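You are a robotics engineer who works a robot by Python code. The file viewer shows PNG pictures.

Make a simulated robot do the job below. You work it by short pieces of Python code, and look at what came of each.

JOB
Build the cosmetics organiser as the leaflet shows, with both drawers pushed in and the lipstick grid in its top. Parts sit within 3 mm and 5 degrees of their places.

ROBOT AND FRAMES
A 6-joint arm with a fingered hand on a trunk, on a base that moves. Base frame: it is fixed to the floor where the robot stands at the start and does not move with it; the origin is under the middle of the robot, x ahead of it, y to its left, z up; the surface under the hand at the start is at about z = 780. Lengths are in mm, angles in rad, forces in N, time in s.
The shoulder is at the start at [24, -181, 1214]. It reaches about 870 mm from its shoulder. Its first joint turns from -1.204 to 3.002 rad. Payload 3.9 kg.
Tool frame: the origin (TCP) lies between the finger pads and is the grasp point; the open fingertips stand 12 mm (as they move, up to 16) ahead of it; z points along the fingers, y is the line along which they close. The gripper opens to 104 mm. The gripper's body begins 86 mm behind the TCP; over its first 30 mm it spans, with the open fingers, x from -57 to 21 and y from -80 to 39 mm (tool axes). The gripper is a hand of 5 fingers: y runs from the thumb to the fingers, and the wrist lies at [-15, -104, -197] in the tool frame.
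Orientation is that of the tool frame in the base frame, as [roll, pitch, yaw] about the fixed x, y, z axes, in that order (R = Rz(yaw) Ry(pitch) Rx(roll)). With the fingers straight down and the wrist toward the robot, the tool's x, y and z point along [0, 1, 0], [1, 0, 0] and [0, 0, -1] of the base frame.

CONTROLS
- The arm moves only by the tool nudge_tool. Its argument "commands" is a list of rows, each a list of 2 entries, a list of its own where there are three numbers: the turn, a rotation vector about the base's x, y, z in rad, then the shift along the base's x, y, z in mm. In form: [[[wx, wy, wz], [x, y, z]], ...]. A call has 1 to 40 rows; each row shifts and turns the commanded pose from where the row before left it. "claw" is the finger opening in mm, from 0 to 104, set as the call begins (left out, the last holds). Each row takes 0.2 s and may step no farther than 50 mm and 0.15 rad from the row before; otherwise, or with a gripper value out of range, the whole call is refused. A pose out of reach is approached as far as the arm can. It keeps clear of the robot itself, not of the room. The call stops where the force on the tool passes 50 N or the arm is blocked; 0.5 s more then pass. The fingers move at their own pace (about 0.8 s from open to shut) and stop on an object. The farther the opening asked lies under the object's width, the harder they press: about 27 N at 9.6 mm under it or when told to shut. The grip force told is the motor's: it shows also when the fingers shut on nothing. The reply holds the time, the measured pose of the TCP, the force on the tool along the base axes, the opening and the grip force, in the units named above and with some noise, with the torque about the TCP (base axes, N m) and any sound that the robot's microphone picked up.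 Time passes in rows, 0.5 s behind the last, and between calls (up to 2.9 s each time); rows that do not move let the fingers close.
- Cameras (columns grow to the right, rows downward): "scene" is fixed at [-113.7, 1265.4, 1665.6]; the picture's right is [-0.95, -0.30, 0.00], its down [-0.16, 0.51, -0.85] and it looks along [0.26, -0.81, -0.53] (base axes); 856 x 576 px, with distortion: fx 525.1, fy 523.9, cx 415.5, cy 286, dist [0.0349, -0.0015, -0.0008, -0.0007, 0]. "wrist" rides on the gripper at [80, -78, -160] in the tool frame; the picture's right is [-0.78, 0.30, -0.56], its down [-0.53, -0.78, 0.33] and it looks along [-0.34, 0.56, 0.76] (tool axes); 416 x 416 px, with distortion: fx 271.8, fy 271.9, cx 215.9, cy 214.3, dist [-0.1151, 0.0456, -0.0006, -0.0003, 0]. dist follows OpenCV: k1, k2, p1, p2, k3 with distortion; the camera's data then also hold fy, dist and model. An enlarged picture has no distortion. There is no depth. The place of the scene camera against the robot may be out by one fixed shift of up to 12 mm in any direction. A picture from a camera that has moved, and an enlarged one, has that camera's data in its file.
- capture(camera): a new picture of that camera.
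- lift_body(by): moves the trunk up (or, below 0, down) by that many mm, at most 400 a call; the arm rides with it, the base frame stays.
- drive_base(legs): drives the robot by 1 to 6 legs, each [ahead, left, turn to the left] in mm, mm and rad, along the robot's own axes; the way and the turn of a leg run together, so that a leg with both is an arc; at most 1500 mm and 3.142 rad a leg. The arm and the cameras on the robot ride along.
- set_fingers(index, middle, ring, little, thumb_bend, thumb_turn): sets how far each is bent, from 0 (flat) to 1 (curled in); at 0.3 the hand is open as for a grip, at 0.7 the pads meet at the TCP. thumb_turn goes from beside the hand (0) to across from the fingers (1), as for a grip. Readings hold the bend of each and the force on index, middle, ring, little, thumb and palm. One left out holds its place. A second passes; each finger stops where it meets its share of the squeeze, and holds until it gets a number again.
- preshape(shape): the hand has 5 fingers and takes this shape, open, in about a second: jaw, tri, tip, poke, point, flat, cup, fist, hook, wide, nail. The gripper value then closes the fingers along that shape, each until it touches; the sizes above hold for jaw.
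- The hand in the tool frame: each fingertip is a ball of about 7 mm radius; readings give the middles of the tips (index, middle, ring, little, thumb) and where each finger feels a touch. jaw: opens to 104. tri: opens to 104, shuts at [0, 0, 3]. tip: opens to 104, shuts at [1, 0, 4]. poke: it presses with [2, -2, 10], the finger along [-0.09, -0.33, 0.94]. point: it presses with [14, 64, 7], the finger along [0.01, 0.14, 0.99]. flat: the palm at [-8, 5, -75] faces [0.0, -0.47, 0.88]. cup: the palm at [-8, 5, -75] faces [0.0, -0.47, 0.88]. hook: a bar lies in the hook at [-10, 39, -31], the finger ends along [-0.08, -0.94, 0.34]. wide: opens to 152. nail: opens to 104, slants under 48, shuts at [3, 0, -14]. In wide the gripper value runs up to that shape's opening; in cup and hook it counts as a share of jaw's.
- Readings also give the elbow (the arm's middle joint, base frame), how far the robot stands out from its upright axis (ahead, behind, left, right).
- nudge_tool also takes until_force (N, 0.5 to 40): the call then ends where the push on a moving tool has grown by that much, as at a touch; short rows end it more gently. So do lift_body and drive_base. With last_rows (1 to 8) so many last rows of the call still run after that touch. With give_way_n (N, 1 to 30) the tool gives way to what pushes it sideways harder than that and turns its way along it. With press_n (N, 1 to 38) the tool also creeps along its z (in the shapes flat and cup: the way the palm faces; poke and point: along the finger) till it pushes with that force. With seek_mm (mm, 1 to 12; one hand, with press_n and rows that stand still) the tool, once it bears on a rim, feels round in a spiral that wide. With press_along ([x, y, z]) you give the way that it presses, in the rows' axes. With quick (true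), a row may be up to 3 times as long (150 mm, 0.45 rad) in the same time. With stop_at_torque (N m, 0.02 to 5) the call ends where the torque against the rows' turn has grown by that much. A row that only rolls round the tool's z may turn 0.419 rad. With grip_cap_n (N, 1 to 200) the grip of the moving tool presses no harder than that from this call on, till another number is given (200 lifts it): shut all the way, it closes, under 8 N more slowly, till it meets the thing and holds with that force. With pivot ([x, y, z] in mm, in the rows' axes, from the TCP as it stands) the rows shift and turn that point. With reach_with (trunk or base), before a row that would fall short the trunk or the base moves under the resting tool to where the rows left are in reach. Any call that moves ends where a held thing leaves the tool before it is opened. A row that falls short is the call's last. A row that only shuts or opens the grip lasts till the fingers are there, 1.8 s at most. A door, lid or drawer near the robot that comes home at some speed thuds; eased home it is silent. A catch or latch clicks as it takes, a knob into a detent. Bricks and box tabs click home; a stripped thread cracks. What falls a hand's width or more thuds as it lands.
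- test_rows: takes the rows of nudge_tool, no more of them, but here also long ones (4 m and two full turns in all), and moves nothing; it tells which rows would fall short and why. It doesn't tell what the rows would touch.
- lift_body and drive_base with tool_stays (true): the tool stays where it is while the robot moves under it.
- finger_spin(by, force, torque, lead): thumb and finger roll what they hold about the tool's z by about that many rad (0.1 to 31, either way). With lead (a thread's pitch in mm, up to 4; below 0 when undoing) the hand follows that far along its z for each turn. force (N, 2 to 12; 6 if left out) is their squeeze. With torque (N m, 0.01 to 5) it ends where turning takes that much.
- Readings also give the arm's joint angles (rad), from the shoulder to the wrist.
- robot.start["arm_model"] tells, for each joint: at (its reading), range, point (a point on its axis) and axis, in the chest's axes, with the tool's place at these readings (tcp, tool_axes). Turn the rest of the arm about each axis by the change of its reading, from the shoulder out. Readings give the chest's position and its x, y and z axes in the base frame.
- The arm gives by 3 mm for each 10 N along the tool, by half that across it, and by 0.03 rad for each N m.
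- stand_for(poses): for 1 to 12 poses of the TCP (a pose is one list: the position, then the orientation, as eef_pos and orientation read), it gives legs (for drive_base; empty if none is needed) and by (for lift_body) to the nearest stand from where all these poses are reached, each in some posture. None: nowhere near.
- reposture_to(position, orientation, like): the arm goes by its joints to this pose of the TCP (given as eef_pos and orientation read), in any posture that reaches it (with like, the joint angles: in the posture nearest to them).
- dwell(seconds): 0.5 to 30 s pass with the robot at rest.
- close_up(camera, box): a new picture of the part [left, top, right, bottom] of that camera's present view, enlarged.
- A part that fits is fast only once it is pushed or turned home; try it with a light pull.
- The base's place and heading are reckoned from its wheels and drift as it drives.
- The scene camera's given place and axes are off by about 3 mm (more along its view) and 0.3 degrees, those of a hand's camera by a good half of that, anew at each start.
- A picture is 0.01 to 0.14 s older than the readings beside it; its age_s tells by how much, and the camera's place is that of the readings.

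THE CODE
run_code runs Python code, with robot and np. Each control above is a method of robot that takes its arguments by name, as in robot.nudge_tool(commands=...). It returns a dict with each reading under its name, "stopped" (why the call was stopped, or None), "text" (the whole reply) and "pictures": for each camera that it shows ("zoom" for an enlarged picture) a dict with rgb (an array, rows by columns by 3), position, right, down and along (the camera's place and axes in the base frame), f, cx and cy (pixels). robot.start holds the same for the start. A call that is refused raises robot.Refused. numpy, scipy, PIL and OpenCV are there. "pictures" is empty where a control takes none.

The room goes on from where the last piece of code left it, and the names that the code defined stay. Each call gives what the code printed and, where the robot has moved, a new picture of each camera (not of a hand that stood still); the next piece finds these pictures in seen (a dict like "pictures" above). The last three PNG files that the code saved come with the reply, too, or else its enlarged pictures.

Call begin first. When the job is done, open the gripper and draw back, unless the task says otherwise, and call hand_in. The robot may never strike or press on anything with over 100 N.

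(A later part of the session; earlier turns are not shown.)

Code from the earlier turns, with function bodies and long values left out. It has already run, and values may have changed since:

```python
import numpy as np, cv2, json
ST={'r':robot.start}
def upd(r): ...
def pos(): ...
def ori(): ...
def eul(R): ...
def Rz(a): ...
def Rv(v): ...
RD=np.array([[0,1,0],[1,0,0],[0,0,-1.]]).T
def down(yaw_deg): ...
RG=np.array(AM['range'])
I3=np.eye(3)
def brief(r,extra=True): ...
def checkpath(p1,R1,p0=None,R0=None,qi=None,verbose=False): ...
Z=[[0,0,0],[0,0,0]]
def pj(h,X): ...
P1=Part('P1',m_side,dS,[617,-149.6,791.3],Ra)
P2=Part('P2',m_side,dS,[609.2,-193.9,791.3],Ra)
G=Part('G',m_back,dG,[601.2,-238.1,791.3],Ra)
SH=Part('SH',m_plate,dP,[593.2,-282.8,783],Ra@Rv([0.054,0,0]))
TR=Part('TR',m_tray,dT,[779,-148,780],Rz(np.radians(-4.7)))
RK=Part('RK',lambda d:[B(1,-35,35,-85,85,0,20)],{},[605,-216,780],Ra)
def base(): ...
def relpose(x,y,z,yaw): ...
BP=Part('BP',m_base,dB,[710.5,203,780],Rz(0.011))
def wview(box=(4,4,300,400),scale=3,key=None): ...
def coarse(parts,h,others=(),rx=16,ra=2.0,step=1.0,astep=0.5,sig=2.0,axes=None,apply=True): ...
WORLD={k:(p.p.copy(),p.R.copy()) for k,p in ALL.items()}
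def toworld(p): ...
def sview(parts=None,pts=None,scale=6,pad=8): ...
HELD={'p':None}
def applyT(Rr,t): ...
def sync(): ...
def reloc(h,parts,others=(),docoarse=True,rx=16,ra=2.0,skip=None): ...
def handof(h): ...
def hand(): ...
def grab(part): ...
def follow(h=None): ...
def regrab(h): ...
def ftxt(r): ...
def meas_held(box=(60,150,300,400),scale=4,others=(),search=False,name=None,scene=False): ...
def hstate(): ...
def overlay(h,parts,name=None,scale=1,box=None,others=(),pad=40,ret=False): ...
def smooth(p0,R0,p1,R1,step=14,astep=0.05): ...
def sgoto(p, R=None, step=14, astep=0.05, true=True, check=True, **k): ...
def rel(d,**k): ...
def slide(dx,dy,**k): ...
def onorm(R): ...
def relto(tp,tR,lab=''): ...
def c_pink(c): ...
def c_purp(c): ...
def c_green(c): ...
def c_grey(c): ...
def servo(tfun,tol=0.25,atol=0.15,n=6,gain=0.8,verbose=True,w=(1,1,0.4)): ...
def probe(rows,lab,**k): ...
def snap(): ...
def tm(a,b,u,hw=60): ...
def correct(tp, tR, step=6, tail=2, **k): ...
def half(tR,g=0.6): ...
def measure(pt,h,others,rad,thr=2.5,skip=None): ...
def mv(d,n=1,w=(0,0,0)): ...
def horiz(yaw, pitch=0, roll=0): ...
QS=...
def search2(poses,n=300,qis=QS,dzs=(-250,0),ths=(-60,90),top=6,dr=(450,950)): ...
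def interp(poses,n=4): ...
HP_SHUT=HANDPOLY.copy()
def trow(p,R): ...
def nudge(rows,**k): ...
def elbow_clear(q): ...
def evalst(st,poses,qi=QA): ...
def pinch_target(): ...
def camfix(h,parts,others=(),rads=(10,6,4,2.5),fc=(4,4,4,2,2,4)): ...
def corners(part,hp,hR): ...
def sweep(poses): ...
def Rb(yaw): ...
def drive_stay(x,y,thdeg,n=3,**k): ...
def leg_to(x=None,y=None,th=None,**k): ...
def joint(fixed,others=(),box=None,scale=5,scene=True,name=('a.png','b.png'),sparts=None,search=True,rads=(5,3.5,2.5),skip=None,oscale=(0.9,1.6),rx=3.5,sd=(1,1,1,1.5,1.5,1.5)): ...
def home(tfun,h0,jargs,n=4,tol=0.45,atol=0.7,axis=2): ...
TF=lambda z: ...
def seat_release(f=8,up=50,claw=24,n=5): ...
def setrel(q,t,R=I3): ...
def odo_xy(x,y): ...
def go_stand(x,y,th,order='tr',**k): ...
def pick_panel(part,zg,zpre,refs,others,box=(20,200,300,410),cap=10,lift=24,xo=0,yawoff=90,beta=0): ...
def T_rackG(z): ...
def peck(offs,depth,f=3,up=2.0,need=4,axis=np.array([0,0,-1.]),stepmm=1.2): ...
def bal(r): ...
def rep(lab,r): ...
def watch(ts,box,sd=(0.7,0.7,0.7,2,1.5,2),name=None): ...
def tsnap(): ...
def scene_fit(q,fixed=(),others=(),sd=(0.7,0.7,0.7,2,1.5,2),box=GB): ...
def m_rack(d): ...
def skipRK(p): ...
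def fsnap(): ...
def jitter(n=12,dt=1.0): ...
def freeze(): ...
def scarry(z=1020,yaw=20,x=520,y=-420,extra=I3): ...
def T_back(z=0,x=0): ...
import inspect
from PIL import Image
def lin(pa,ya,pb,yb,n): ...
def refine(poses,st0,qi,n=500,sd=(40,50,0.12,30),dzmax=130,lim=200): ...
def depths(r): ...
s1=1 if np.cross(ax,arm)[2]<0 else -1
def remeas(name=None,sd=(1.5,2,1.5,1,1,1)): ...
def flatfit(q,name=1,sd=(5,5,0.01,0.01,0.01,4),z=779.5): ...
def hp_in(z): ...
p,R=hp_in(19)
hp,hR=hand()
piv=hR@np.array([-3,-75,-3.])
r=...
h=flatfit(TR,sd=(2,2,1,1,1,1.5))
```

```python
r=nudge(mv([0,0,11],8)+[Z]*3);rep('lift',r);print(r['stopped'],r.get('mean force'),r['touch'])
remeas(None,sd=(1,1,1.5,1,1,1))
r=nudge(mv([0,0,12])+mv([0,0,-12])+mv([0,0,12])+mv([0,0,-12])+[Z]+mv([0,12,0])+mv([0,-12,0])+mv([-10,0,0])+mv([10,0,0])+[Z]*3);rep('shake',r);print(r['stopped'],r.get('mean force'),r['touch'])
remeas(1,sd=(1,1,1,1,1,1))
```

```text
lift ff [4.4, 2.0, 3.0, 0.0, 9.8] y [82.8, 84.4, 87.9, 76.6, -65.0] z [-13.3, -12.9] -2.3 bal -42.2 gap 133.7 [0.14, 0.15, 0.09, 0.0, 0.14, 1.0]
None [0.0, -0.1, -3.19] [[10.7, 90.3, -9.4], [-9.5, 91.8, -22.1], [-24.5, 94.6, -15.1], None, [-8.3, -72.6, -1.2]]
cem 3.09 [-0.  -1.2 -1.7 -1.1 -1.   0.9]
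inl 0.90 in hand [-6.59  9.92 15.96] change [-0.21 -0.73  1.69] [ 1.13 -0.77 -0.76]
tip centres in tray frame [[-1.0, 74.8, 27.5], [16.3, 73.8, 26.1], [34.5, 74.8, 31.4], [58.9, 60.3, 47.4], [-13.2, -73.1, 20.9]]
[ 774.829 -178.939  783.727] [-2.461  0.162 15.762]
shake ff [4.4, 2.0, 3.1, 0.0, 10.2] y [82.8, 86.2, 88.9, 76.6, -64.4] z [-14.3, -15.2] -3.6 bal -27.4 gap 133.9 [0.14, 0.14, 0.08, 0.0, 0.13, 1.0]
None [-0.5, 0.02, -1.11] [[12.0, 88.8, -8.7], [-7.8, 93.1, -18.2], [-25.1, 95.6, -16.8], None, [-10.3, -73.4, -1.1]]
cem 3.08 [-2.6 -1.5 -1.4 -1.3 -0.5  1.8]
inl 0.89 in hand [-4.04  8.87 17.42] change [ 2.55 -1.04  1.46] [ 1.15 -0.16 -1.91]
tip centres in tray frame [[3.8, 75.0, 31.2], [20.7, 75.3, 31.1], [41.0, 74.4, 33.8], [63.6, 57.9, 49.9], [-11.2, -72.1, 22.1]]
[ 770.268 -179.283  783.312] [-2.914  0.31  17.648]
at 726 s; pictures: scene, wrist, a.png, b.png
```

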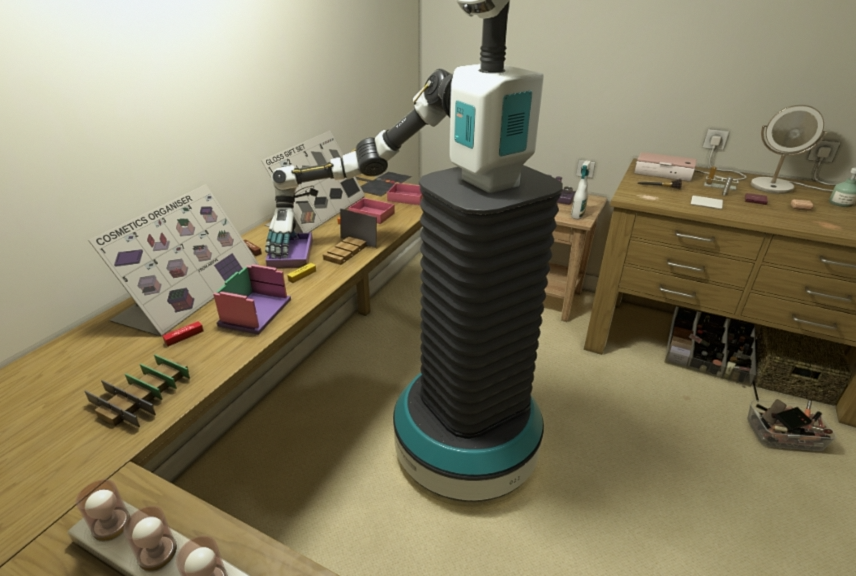

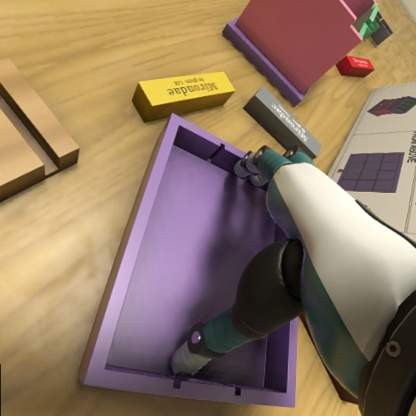

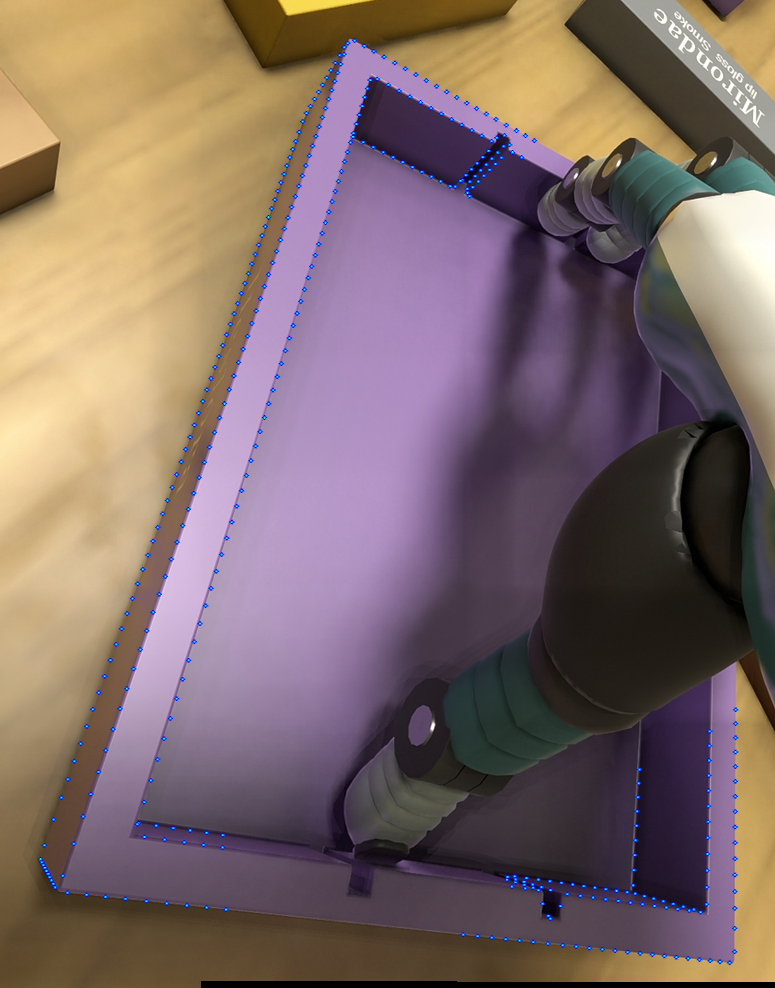

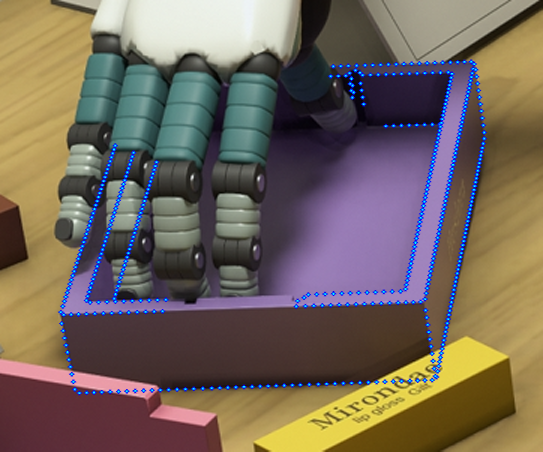

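```python
r=nudge(mv([0,0,-9],8)+[Z]*2,until_force=9);print(r['stopped'],r['force']);rep('dn',r)
h=flatfit(TR,sd=(2,2,1,1,1,1.5),name=None);regrab(h);depths(r)
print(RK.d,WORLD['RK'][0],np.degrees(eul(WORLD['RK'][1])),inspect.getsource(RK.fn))
print(WORLD['SH'],SH.d)
hp,hR=hand();piv=TR.p-hp;piv[2]=0
r=nudge(mv([-2,-2,0],10,[0,0,np.radians(-14)])+[Z]*2,pivot=[float(a) for a in piv]);print(r['stopped'],r['force']);rep('turn',r)
follow();h=flatfit(TR,sd=(3,3,1,1,1,4));regrab(h);depths(r)
```

```text
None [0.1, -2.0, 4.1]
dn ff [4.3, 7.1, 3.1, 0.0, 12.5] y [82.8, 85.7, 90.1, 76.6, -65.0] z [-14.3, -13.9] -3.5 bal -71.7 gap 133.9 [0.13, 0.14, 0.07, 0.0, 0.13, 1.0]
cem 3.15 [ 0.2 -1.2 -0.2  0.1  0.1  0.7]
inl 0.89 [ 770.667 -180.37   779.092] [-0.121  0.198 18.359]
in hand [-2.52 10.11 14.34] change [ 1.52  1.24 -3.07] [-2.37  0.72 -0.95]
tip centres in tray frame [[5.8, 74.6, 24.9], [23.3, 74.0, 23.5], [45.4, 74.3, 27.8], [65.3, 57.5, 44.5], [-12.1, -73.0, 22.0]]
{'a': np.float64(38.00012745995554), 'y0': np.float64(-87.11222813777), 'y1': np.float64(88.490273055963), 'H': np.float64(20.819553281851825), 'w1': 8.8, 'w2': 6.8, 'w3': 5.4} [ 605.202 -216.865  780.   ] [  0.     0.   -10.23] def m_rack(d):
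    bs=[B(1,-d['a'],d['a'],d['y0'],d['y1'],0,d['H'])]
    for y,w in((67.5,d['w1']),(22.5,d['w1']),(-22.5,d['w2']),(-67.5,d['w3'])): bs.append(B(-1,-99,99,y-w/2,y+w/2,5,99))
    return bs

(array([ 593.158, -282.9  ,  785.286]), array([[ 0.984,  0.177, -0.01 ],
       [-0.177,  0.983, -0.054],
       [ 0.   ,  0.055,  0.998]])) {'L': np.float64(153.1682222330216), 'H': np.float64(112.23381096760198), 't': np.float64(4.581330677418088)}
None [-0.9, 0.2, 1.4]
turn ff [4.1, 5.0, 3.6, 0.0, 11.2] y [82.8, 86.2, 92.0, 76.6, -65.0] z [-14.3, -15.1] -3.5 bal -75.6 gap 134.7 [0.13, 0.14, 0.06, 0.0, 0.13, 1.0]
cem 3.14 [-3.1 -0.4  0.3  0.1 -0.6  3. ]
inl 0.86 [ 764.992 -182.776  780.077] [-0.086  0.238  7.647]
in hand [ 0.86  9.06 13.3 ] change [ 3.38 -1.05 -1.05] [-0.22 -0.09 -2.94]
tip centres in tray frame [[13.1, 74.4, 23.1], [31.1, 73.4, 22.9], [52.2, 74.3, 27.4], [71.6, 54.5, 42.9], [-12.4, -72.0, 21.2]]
at 732 s; pictures: scene, wrist, a.png, b.png
```

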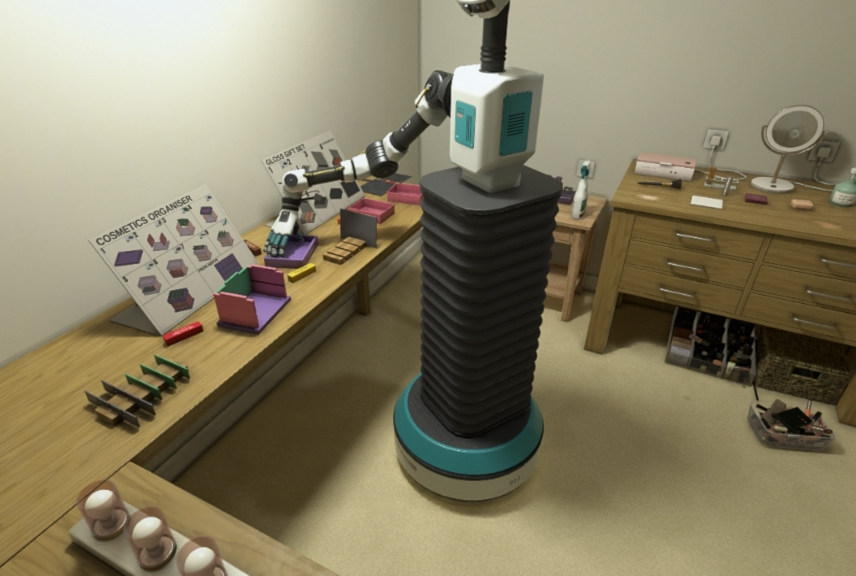

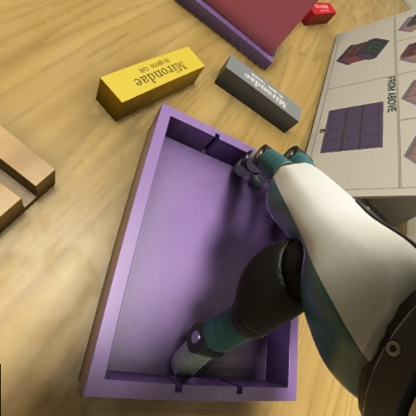

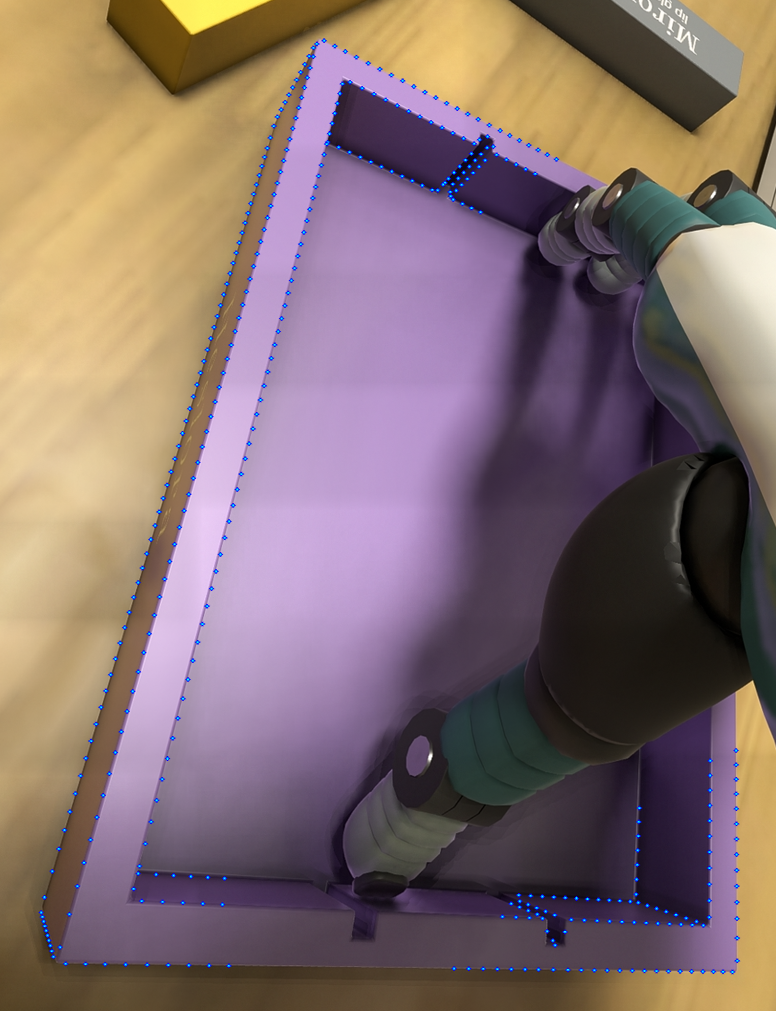

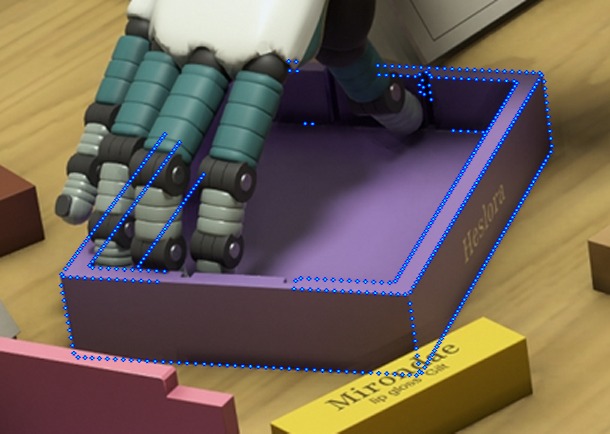

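```python
hp,hR=hand();piv=TR.p-hp;piv[2]=0
r=nudge(mv([2,-2,0],12,[0,0,np.radians(-18)])+[Z]*2,pivot=[float(a) for a in piv]);print(r['stopped'],r['force']);rep('turn',r)
follow()
r=nudge(mv([0,0,7],3)+[Z]*2,claw=110);rep('rel',r);HELD['p']=None
r=nudge(smooth(np.zeros(3),I3,[0,0,50],I3,7)+[Z]*2);rep('up',r);print(r['mean force'])
h=flatfit(TR,sd=(4,4,0.5,0.5,0.5,3));toworld(TR);print(WORLD['TR'][0],np.degrees(eul(WORLD['TR'][1])))
```

```text
None [0.9, 1.5, 1.1]
turn ff [4.2, 4.8, 3.3, 0.0, 10.2] y [82.7, 86.8, 92.8, 76.6, -65.7] z [-15.7, -14.4] -4.2 bal -56.8 gap 135.5 [0.13, 0.13, 0.05, 0.0, 0.13, 1.0]
rel ff [0.0, 5.8, 0.0, 1.9, 0.1] y [53.8, 63.2, 63.0, 57.6, -53.2] z [4.1, 2.6] 1.9 bal -150.7 gap 107.3 [0.34, 0.28, 0.28, 0.28, 0.37, 0.98]
up ff [0.1, 0.1, 0.1, 0.1, 0.0] y [62.5, 61.6, 63.0, 60.3, -61.7] z [2.1, 2.1] -0.3 bal -7.5 gap 110.7 [0.29, 0.28, 0.28, 0.28, 0.38, 0.97]
[-0.14, -0.13, -0.23]
cem 3.13 [ 1.1 -3.2  0.6  0.6 -0.6  2.7]
inl 0.91 [ 769.374 -187.636  780.076] [-0.064  0.145 -7.498]
[ 779.524 -142.333  780.003] [-0.043  0.088 -4.553]
at 740 s; pictures: scene, wrist, a.png, b.png
```

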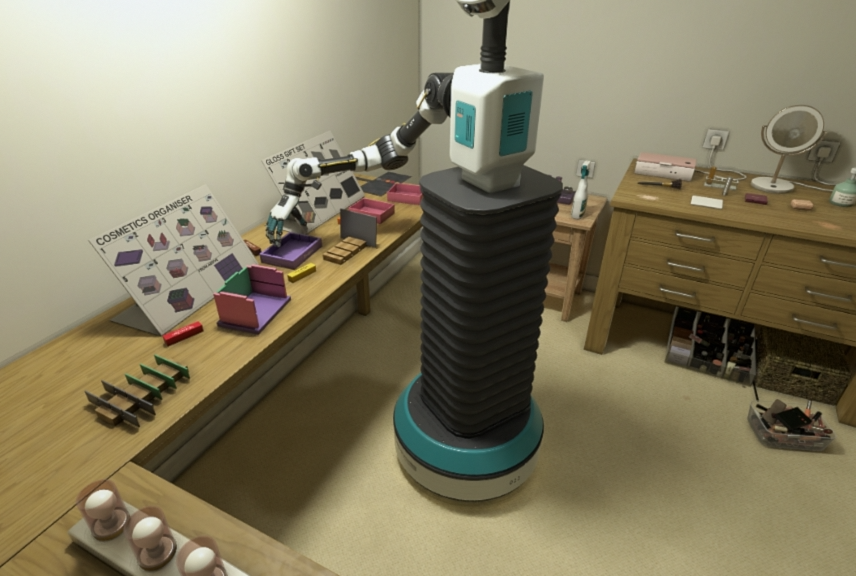

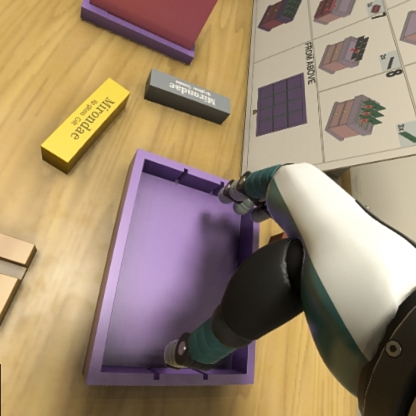

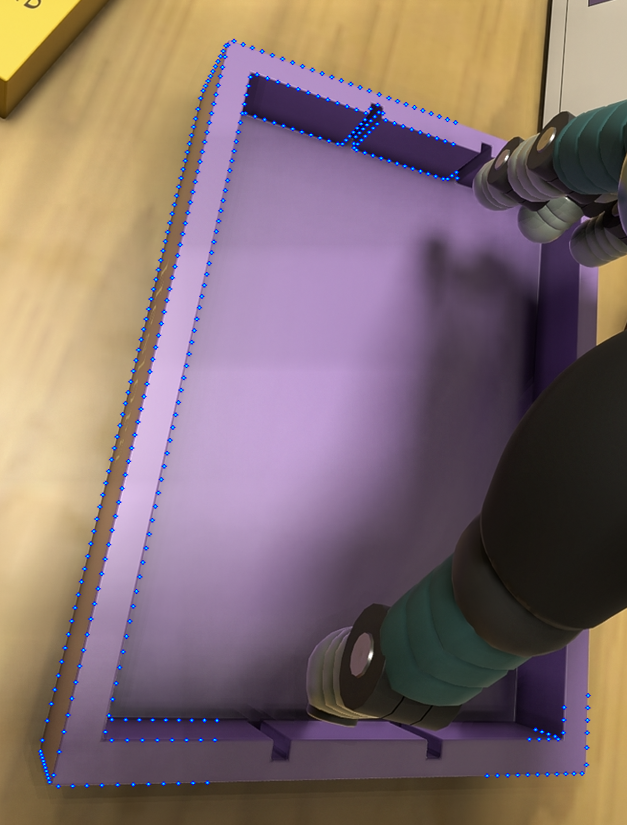

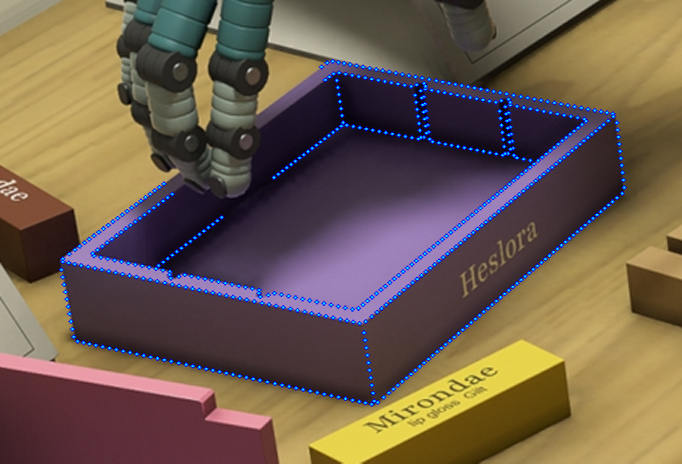

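```python
def pitched(yaw,th): return Rz(np.radians(yaw))@Rv([0,-np.radians(th),0])@RD
poses=[(np.array([717,-137,795.]),pitched(-4.5,35))]+[(np.array([717,-137,930.])*(1-k)+k*np.array([647,206,930.]),pitched(-4.5*(1-k),42)) for k in(0,0.5,1)]+[(np.array([647,206,900.]),pitched(0,42))]
o=search2(poses,n=300,qis=[QS[0],QS[1],np.array([-0.1,0.4,0,1.4,-0.5,-1.2,-1.5]),np.array([0.3,0.2,0,1.4,0,-0.5,0.5]),np.array([0.3,0.2,0,1.4,-1.2,-0.8,1.5])],dzs=(-150,0),ths=(-30,90),top=10,dr=(450,900))
```

```text
m 0.49 s 46 st -39 -79 58deg dz -14 [-0.12  0.63  0.    0.92 -1.11 -0.63  2.21] [ 0.46  0.12  0.    0.83 -1.43 -0.89  1.78] elbow [ 289. -275. 1044.]
  m 0.33 s 47 st 101 -325 79deg dz -95 [-0.27  0.5   0.    1.59 -0.8  -1.39  1.79] [ 0.79  0.06  0.    0.53 -1.4  -1.29  1.77] elbow [ 432. -427.  942.]
  m 0.61 s 36 st -107 -55 56deg dz -104 [-0.06  0.79  0.    1.   -0.77 -0.58  1.91] [ 0.56  0.21  0.    0.94 -1.19 -0.85  1.48] elbow [ 257. -270.  988.]
  m 0.23 s 28 st -98 -2 33deg dz -138 [ 0.42  0.46  0.    0.89 -0.81 -0.37  1.33] [ 0.71 -0.13  0.    0.82 -1.41 -0.68  1.39] elbow [ 218. -192.  928.]
  m 0.20 s 68 st 86 -223 70deg dz -52 [-0.35  0.48  0.    1.5  -0.9  -1.17  1.91] [ 0.53 -0.01  0.    0.86 -1.45 -1.2   1.7 ] elbow [ 385. -396.  989.]
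  m 0.13 s 54 st 53 -207 58deg dz -63 [-0.11  0.38  0.    1.36 -0.99 -0.96  1.72] [ 0.68 -0.13  0.    0.63 -1.59 -1.09  1.77] elbow [ 321. -363.  955.]
  m 0.04 s 16 st -72 252 20deg dz -133 [ 0.6   0.59  0.    0.7   0.64 -0.15 -0.16] [ 0.39 -0.01  0.    1.42 -0.71 -0.54  0.69] elbow [234. -32. 982.]
  m 0.35 s 1 st -139 207 39deg dz -140 [0.52 0.8  0.   0.39 0.13 0.09 0.59] [ 0.36  0.37  0.    1.34 -0.71 -0.67  1.07] elbow [244. -30. 999.]
  m 0.00 s 23 st -32 -146 37deg dz -124 [ 0.33  0.23  0.    1.1  -0.99 -0.63  1.35] [ 0.97 -0.27  0.    0.24 -1.76 -0.89  1.85] elbow [ 242. -267.  907.]
at 740 s; pictures: none, as the robot has not moved
```

```python
st=refine(poses,(-39,-79,np.radians(58),0),np.array([-0.12,0.63,0,0.92,-1.11,-0.63,2.21]),n=250,sd=(40,50,0.12,0),dzmax=1,lim=190)
r=rel(np.array([-20,0,90.]))
r=upd(robot.preshape(shape='jaw'));r=nudge([Z]*4,claw=10);print(r['fingertips'])
```

```text
st [   2. -148.] 68.9 dz 0 m 0.54 s 64
    [-0.31  0.61  0.    1.08 -0.95 -0.88  2.21] 64
    [-0.61  0.91  0.    1.59 -0.67 -1.24  2.14] 65
    [-0.03  0.45  0.    1.41 -0.98 -1.14  1.68] 84
    [ 0.42  0.16  0.    0.93 -1.32 -1.07  1.71] 70
    [ 0.44  0.16  0.    0.8  -1.38 -1.05  1.84] 64
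[[5.1, 11.0, 3.4], [-11.9, 11.9, 4.1], [-26.5, 13.7, 1.1], [-43.0, 15.5, -12.7], [-0.1, -13.3, 3.3]]
at 745 s; pictures: scene, wrist
```

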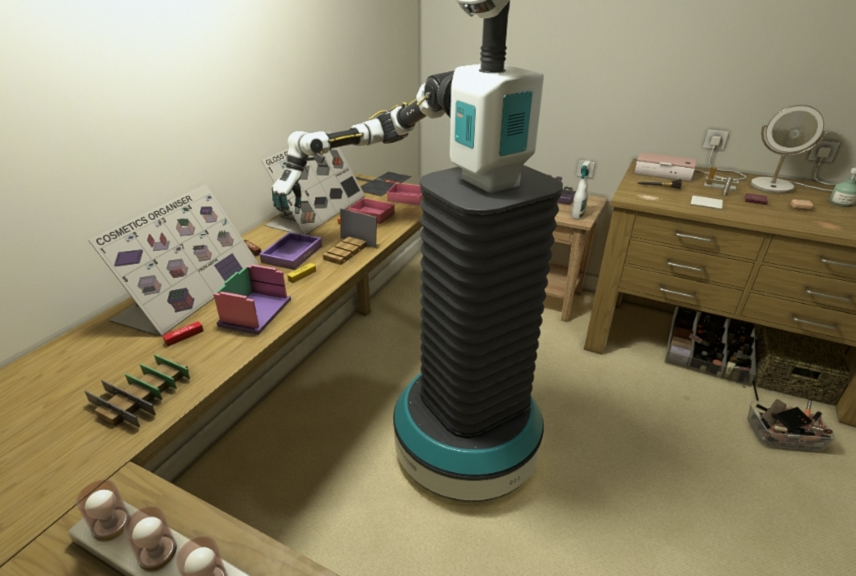

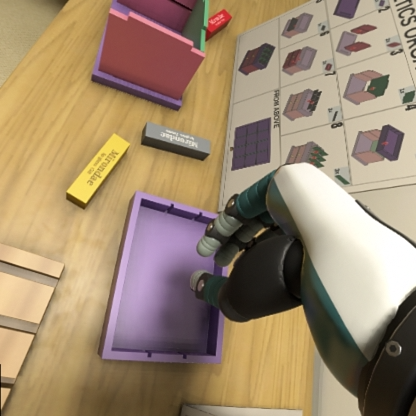

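```python
scarry(z=990,yaw=-20,x=380,y=-540);print(pos(),ST['r']['joint angles'])
go_stand(2,-148,69,'tr');sync()
p=TR.p+TR.R@[-90,30,190];R=pitched(np.degrees(eul(TR.R)[2]),35)
print(checkpath(p,down(0),verbose=True)[0],checkpath(p,R,verbose=True)[0])
```

```text
path margin 0.51 err 156.7 dq 0.27 sig 7 [-0.642  1.697  0.     1.995  1.036 -0.451  0.926]
Traceback (most recent call last):
  File "code139", line 2, in <module>
    scarry(z=990,yaw=-20,x=380,y=-540);print(pos(),ST['r']['joint angles'])
    ~~~~~~^^^^^^^^^^^^^^^^^^^^^^^^^^^^
  File "code98", line 3, in scarry
    p,R=relpose(x,y,z,yaw);return sgoto(p,R@extra,true=False,step=14,astep=0.06)
                                  ~~~~~^^^^^^^^^^^^^^^^^^^^^^^^^^^^^^^^^^^^^^^^^
  File "code41", line 25, in sgoto
    if not ok: checkpath(p1,R1,verbose=True);raise RuntimeError('path not feasible')
                                             ^^^^^^^^^^^^^^^^^^^^^^^^^^^^^^^^^^^^^^^
RuntimeError: path not feasible
at 745 s; pictures: none, as the robot has not moved
```

```python
print(pos(),ST['r']['joint angles'],RG.round(2).tolist(),base())
for (x,y,z,yaw) in [(520,-420,990,20),(520,-420,990,-20),(480,-500,980,-20),(480,-500,960,-45),(450,-540,980,-20),(440,-540,960,-45)]:
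    p,R=relpose(x,y,z,yaw);print((x,y,z,yaw),p.round(),end=' ');checkpath(p,R,verbose=True)
```

```text
[ 743.7 -192.6  939.4] [-0.059, 1.059, 0.0, 1.749, 1.215, -1.051, -0.206] [[-1.15, 2.97], [-0.4, 2.57], [0.0, 0.0], [0.03, 2.51], [-2.86, 2.86], [-2.01, 2.01], [-3.0, 3.0]] [ 126.    -177.6      0.803]
(520, -420, 990, 20) [789. -95. 990.] path margin 0.65 err 0.0 dq 0.09 sig 56 [ 0.392  0.699  0.     1.574  0.911 -1.352 -0.329]
(520, -420, 990, -20) [789. -95. 990.] path margin 0.59 err 0.0 dq 0.10 sig 54 [ 0.346  0.516  0.     1.688  0.293 -1.416  0.374]
(480, -500, 980, -20) [ 819. -180.  980.] path margin 0.77 err 0.0 dq 0.09 sig 52 [ 0.168  0.822  0.     1.675  0.568 -1.218  0.443]
(480, -500, 960, -45) [ 819. -180.  960.] path margin 0.62 err 0.0 dq 0.09 sig 52 [ 0.245  0.62   0.     1.606  0.167 -1.382  0.785]
(450, -540, 980, -20) [ 827. -229.  980.] path margin 0.78 err 0.0 dq 0.09 sig 46 [-0.007  1.04   0.     1.682  0.737 -1.042  0.52 ]
(440, -540, 960, -45) [ 820. -236.  960.] path margin 0.73 err 0.0 dq 0.10 sig 48 [ 0.056  0.844  0.     1.68   0.351 -1.281  0.909]
at 745 s; pictures: none, as the robot has not moved
```

```python
scarry(z=975,yaw=-45,x=470,y=-500);print(pos(),ST['r']['joint angles'])
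go_stand(2,-148,69,'tr');sync()
p=TR.p+TR.R@[-80,40,150];R=pitched(np.degrees(eul(TR.R)[2]),35)
print(checkpath(p,R,verbose=True)[0])
```

```text
[ 812.2 -186.4  976.9] [0.211, 0.675, 0.0, 1.695, 0.213, -1.435, 0.822]
t 752.4 pos [642.3  69.4 977.2] ori [179.9  -0.1 110.6] F [-1.1, 0.5, 0.5] M [0.05, 0.02, -0.01] gap 11.0 gf 0.1 stop None
   q [0.208, 0.677, 0.0, 1.695, 0.215, -1.433, 0.822] base [-14.3, -149.0, 1.145] ff [0.0, 0.1, 0.0, 0.1, 0.0, 0.0] chest [-21.1, -176.5, 1325.6]
path margin 0.63 err 0.0 dq 0.11 sig 56 [-0.475  0.872  0.     1.632 -0.528 -1.224  1.935]
True
at 752 s; pictures: scene, wrist
```

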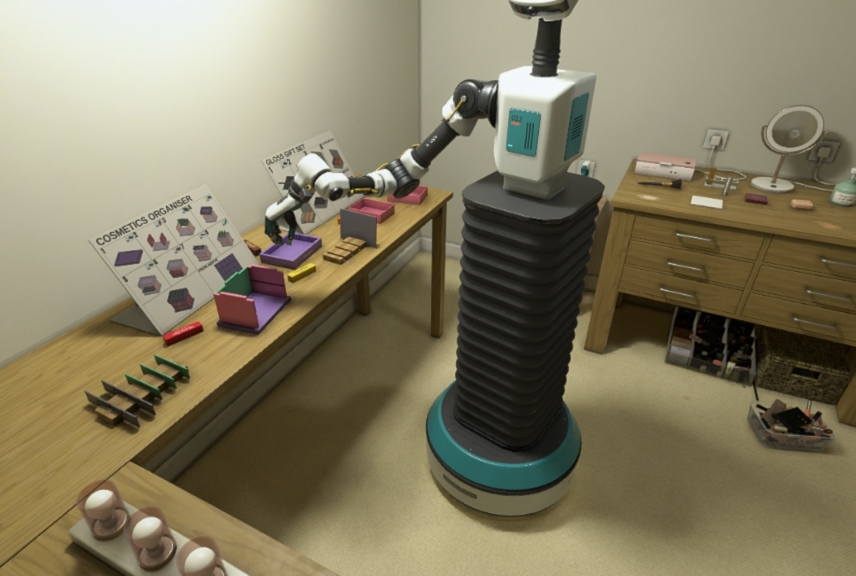

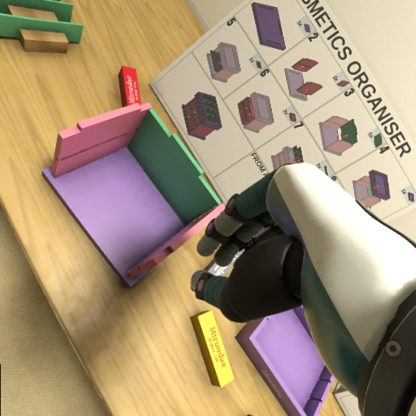

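```python
HANDPOLY=HP_SHUT
h=wview((4,4,300,400),3)
reloc(h,[BP,P1,P2,G]);overlay(h,[BP,P1,P2,G],'a.png',1)
hp,hR=handof(h)
def sidehand(name,xs=(14,),box=(-110,90,-170,30),k=4):
    hp,hR=hand()
    C=np.array([[0,box[0],box[2]],[0,box[1],box[2]],[0,box[0],box[3]],[0,box[1],box[3]]])@hR.T+hp
    s=sview(pts=C,pad=4);ims=[]
    for x in xs:
        Y,Zz=np.meshgrid(np.arange(box[1],box[0],-1/k),np.arange(box[2],box[3],1/k))
        X=np.stack([np.full(Y.size,x),Y.ravel(),Zz.ravel()],1)@hR.T+hp
        u=pj(s,X).astype(np.float32).reshape(Y.shape+(2,))
        im=cv2.remap(s['rgb'],u[...,0],u[...,1],cv2.INTER_CUBIC)
        im=np.clip(255*(im/255.)**0.6,0,255).astype(np.uint8).copy()
        for y in range(int(np.ceil(box[0]/20))*20,box[1],20): cv2.line(im,(int((box[1]-y)*k),0),(int((box[1]-y)*k),im.shape[0]),(255,255,0) if y else (255,0,0),1);cv2.putText(im,str(y),(int((box[1]-y)*k)+2,12),0,0.45,(255,255,255))
        for z in range(int(np.ceil(box[2]/20))*20,box[3],20): cv2.line(im,(0,int((z-box[2])*k)),(im.shape[1],int((z-box[2])*k)),(255,255,0) if z else (255,0,0),1);cv2.putText(im,str(z),(2,int((z-box[2])*k)-2),0,0.45,(255,255,255))
        ims.append(im)
    Image.fromarray(np.hstack(ims)).save(name)
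sidehand('b.png',xs=(8,))
```

```text
coarse 3.18 1.07 0.0 [ 0. -3.  0.]
fit n 797 med 0.22 inl 0.88
   cam 0 [-0.22 -1.16  0.16  1.22 -1.71  3.22]
reloc: moved [-0.2 -2.8 -0.6] BP [716.4 160.7 779.5] [-0.08  0.09 -3.16]
at 752 s; pictures: a.png, b.png
```

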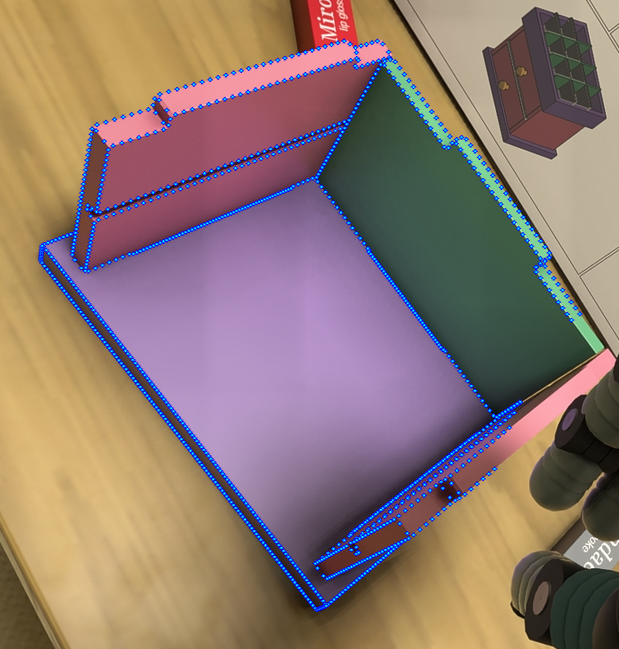

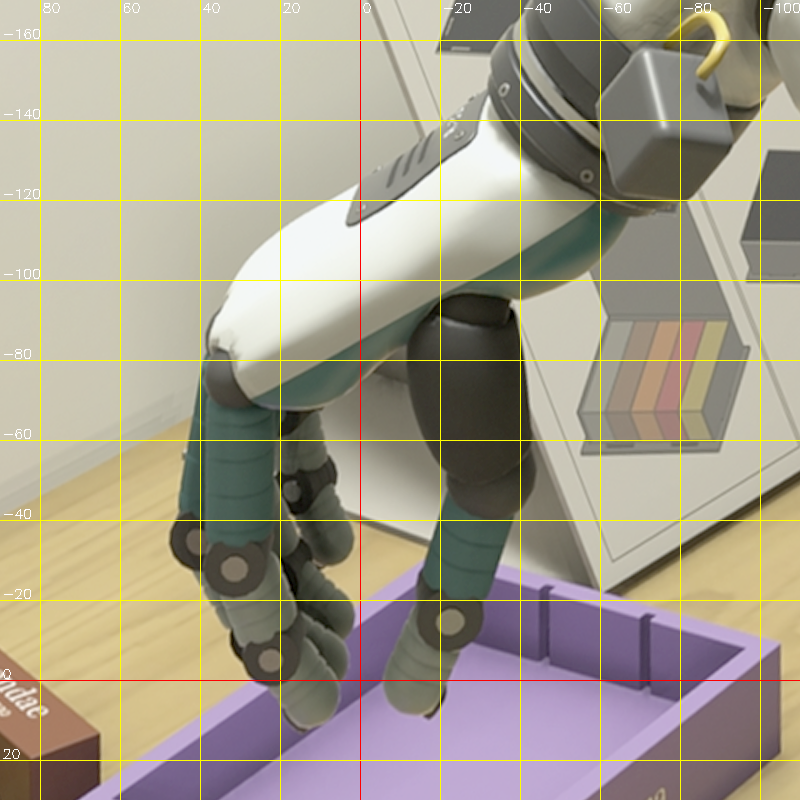

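```python
r=upd(robot.preshape(shape='tri'));r=nudge([Z]*4,claw=22);print(r['fingertips'])
TH=36
def hp_tr(z,x=-62,th=TH): return TR.p+TR.R@[x,0,z],pitched(np.degrees(eul(TR.R)[2]),th)
p,R=hp_tr(150,-80);sgoto(p+[0,30,0],R,step=14)
p,R=hp_tr(75);sgoto(p,R,step=12);upd(robot.dwell(seconds=0.5))
h=wview((4,100,330,412),3);Rr,t=coarse([TR],h,rx=6,ra=1.5,step=0.5,apply=False);applyT(Rr,t);reloc(h,[TR],docoarse=False);overlay(h,[TR],'a.png',1)
sidehand('b.png',xs=(8,),box=(-110,90,-130,70))
```

```text
[[8.8, 18.9, 4.0], [-9.5, 18.1, 4.1], [-24.8, -6.3, -55.8], [-36.3, -8.5, -61.7], [-0.1, -18.0, 2.6]]
coarse 3.56 1.43 0.0 [2.5 1.  0. ]
fit n 370 med 0.33 inl 0.87
   cam 0 [ 1.33  0.77 -0.1  -2.91  4.08 -0.93]
reloc: moved [-0.6 -0.1  0.6] TR [ 769.9 -189.7  780.5] [ 0.07 -0.03 -7.63]
at 763 s; pictures: scene, wrist, a.png, b.png
```

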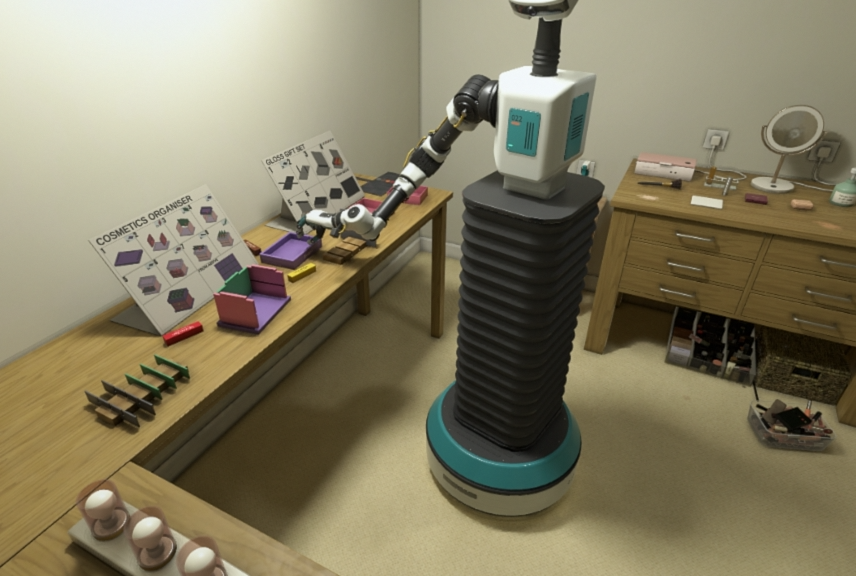

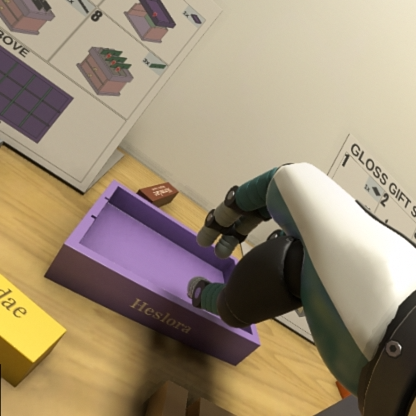

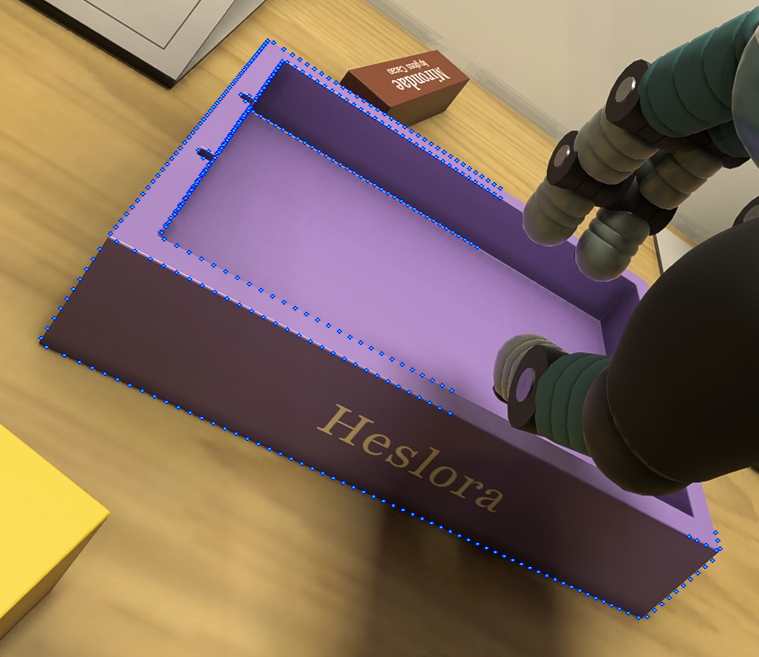

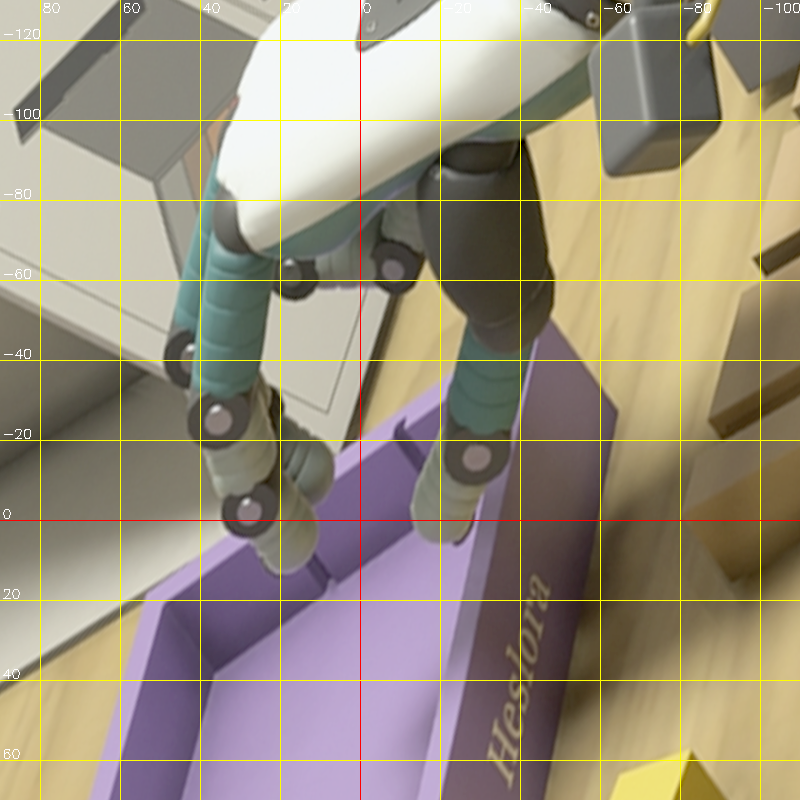

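```python
TB=(4,100,330,412)
p,R=hp_tr(52,-64);sgoto(p,R,step=8);upd(robot.dwell(seconds=0.5))
h=wview(TB,3);Rr,t=coarse([TR],h,rx=3,ra=1,step=0.4,apply=False);applyT(Rr,t);reloc(h,[TR],docoarse=False)
hp,hR=handof(h);p,R=hp_tr(21.7,-64)
r=nudge(smooth(hp,hR,p,R,4)+[Z],until_force=3);brief(r,False);rep('in',r);print(r['touch'])
h=wview(TB,3);reloc(h,[TR],docoarse=False);overlay(h,[TR],'a.png',1);grab(TR);regrab(h);depths(r)
s=sview([TR],pad=14);Image.fromarray(s['rgb']).save('b.png')
```

```text
coarse 3.46 1.89 0.0 [-1.8 -1.4 -0. ]
fit n 324 med 0.32 inl 0.81
   cam 0 [-1.49 -0.14  1.38 -0.84  0.84  2.09]
reloc: moved [ 1.4 -0.2 -1.3] TR [ 769.5 -191.3  779.2] [ 0.12 -0.08 -7.75]
t 767.9 pos [ 705.3 -182.   801.5] ori [144.    0.   82.3] F [-0.2, 0.5, 1.1] M [-0.01, -0.01, -0.03] gap 20.5 gf 0.0 stop None
in ff [0.0, 0.0, 0.1, 0.1, 0.6] y [18.9, 18.1, -6.3, -8.5, -18.0] z [4.0, 4.1] 2.6 bal -6.1 gap 20.5 [0.61, 0.61, 0.95, 0.96, 0.62, 1.0]
[None, None, None, None, [4.2, -21.6, 12.1]]
fit n 281 med 0.35 inl 0.83
   cam 0 [-0.39 -0.16 -0.32 -0.31  0.87 -1.04]
reloc: moved [0.6 0.4 0.5] TR [ 770.1 -190.9  779.6] [ 0.15 -0.12 -7.69]
in hand [-0.69 38.38 55.3 ] change [ 0. -0.  0.] [ 0.  0. -0.]
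tip centres in tray frame [[-45.9, 9.6, 30.1], [-46.4, -8.7, 29.6], [-101.3, -24.0, 63.8], [-106.6, -35.5, 67.4], [-76.6, 0.6, 9.6]]
at 768 s; pictures: scene, wrist, a.png, b.png
```

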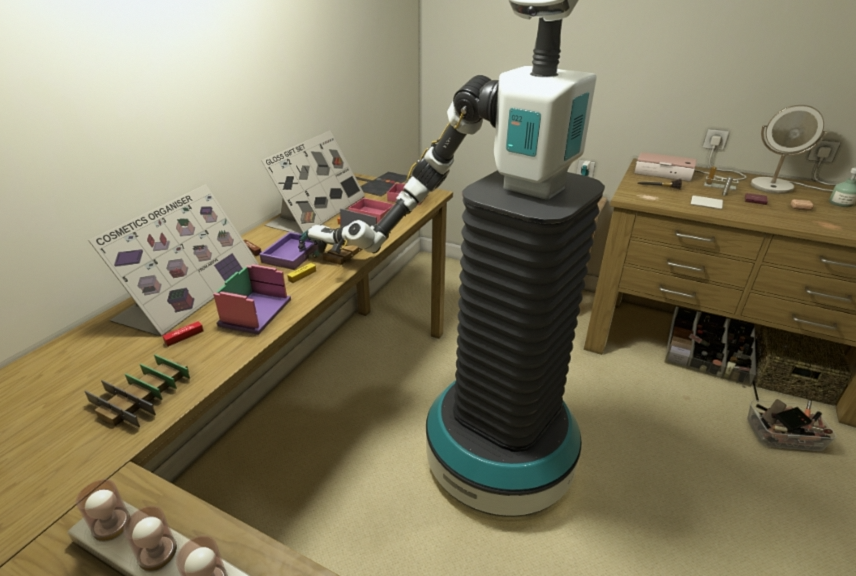

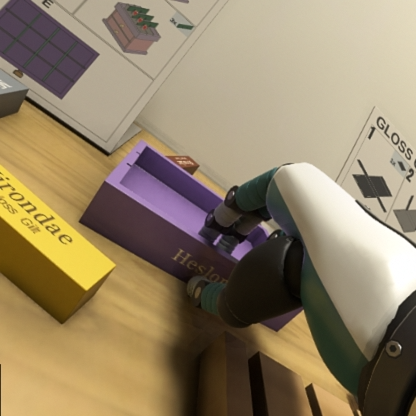

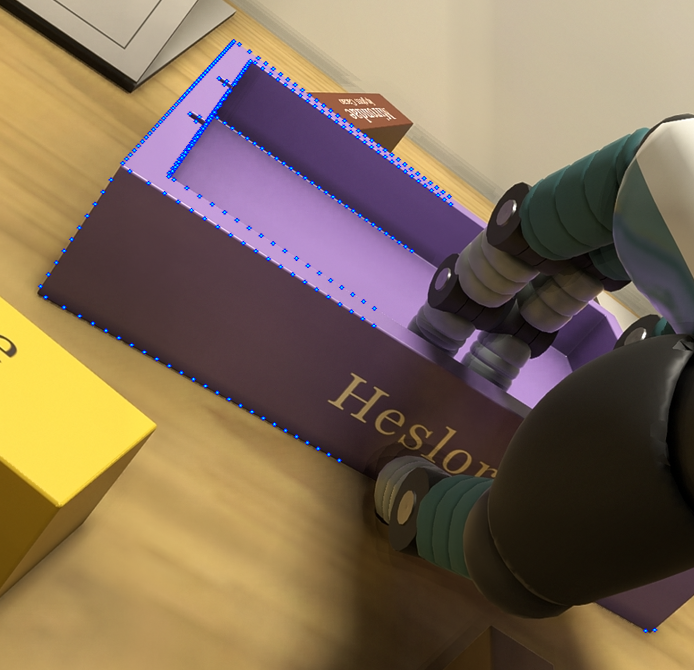

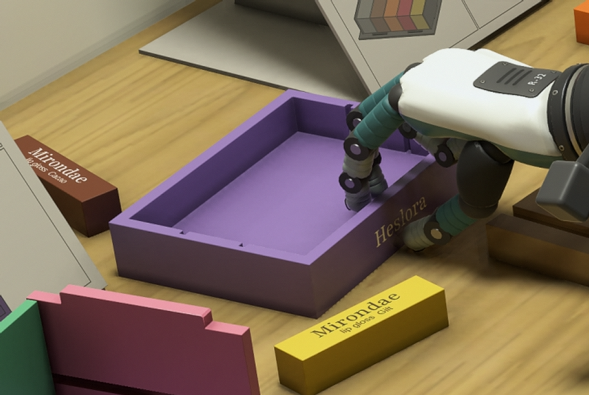

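```python
r=nudge([Z]+mv([0,0,-1.5],2)+[Z],claw=16,grip_cap_n=15);rep('16',r);print(r['touch'],r['force'])
r=nudge([Z]*5,claw=0,grip_cap_n=15);rep('shut',r);print(r['touch'],r['force'])
r=freeze();print(r['touch'],r['force'],r['moment'])
remeas(None,sd=(1,1,1,1,1,1))
r=nudge(mv([0,0,8],8)+[Z]*3);rep('lift',r);print(r['stopped'],r.get('mean force'),r['touch'],r['moment'])
remeas(1,sd=(1,1,2,1,2,1))
```

```text
16 ff [0.1, 0.7, 0.0, 0.0, 0.9] y [14.6, 13.2, -5.7, -7.2, -11.4] z [3.9, 3.0] 1.8 bal -4.8 gap 15.4 [0.64, 0.66, 0.99, 1.0, 0.65, 1.0]
[None, [-7.9, 7.9, 0.0], None, None, [-0.3, -7.5, 5.6]] [-1.1, 0.9, 1.5]
shut ff [5.2, 5.6, 0.0, 0.1, 10.9] y [12.1, 12.2, -5.0, -5.7, -8.9] z [2.8, 2.3] 1.1 bal -3.0 gap 13.2 [0.67, 0.67, 1.0, 1.0, 0.66, 1.0]
[[9.0, 10.4, -4.1], [-8.9, 8.2, 0.2], None, None, [-0.2, -4.0, 3.9]] [-0.4, -0.1, 0.5]
frozen ff [5.4, 5.7, 0.1, 0.0, 11.5] y [12.0, 12.2, -8.6, -5.7, -8.9] z [2.7, 2.3] 1.1 bal -7.3 gap 7.5 [0.67, 0.67, 1.0, 1.0, 0.66, 1.0]
[[8.0, 10.4, -3.0], [-9.4, 7.6, 0.3], None, None, [0.3, -5.6, 4.2]] [-0.5, 0.3, -0.2] [0.02, 0.11, 0.03]
cem 2.31 [ 0.1  0.7  1.7 -0.4  0.9  0. ]
inl 0.91 in hand [ 0.37 42.41 58.45] change [1.07 4.03 3.15] [ 0.06 -0.35  0.05]
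tip centres in tray frame [[-57.4, 7.6, 27.3], [-57.4, -9.0, 27.7], [-112.9, -26.7, 68.9], [-114.1, -38.2, 75.5], [-75.2, -0.5, 16.3]]
[ 774.081 -191.958  776.974] [ 0.037 -0.146 -7.941]
lift ff [7.9, 6.4, 0.0, 0.1, 14.1] y [12.0, 12.2, -8.6, -5.7, -8.9] z [2.7, 2.3] 1.1 bal 5.9 gap 8.5 [0.67, 0.67, 1.0, 1.0, 0.66, 1.0]
None [0.01, -0.15, -3.83] [[8.0, 11.8, -5.1], [-8.6, 7.5, -0.2], None, None, [0.0, -6.1, 4.3]] [0.02, 0.25, -0.02]
cem 2.7 [ 1.7  0.5 -4.3  1.   2.6  0.3]
inl 0.93 in hand [-0.   37.46 54.77] change [-0.37 -4.95 -3.68] [ 3.05  0.07 -0.12]
tip centres in tray frame [[-52.6, 8.1, 24.5], [-52.6, -8.5, 24.9], [-110.3, -26.1, 63.0], [-111.9, -37.6, 69.5], [-69.8, 0.0, 12.5]]
[ 769.202 -191.276  783.594] [ 0.085  3.143 -7.839]
at 774 s; pictures: scene, wrist, a.png, b.png
```

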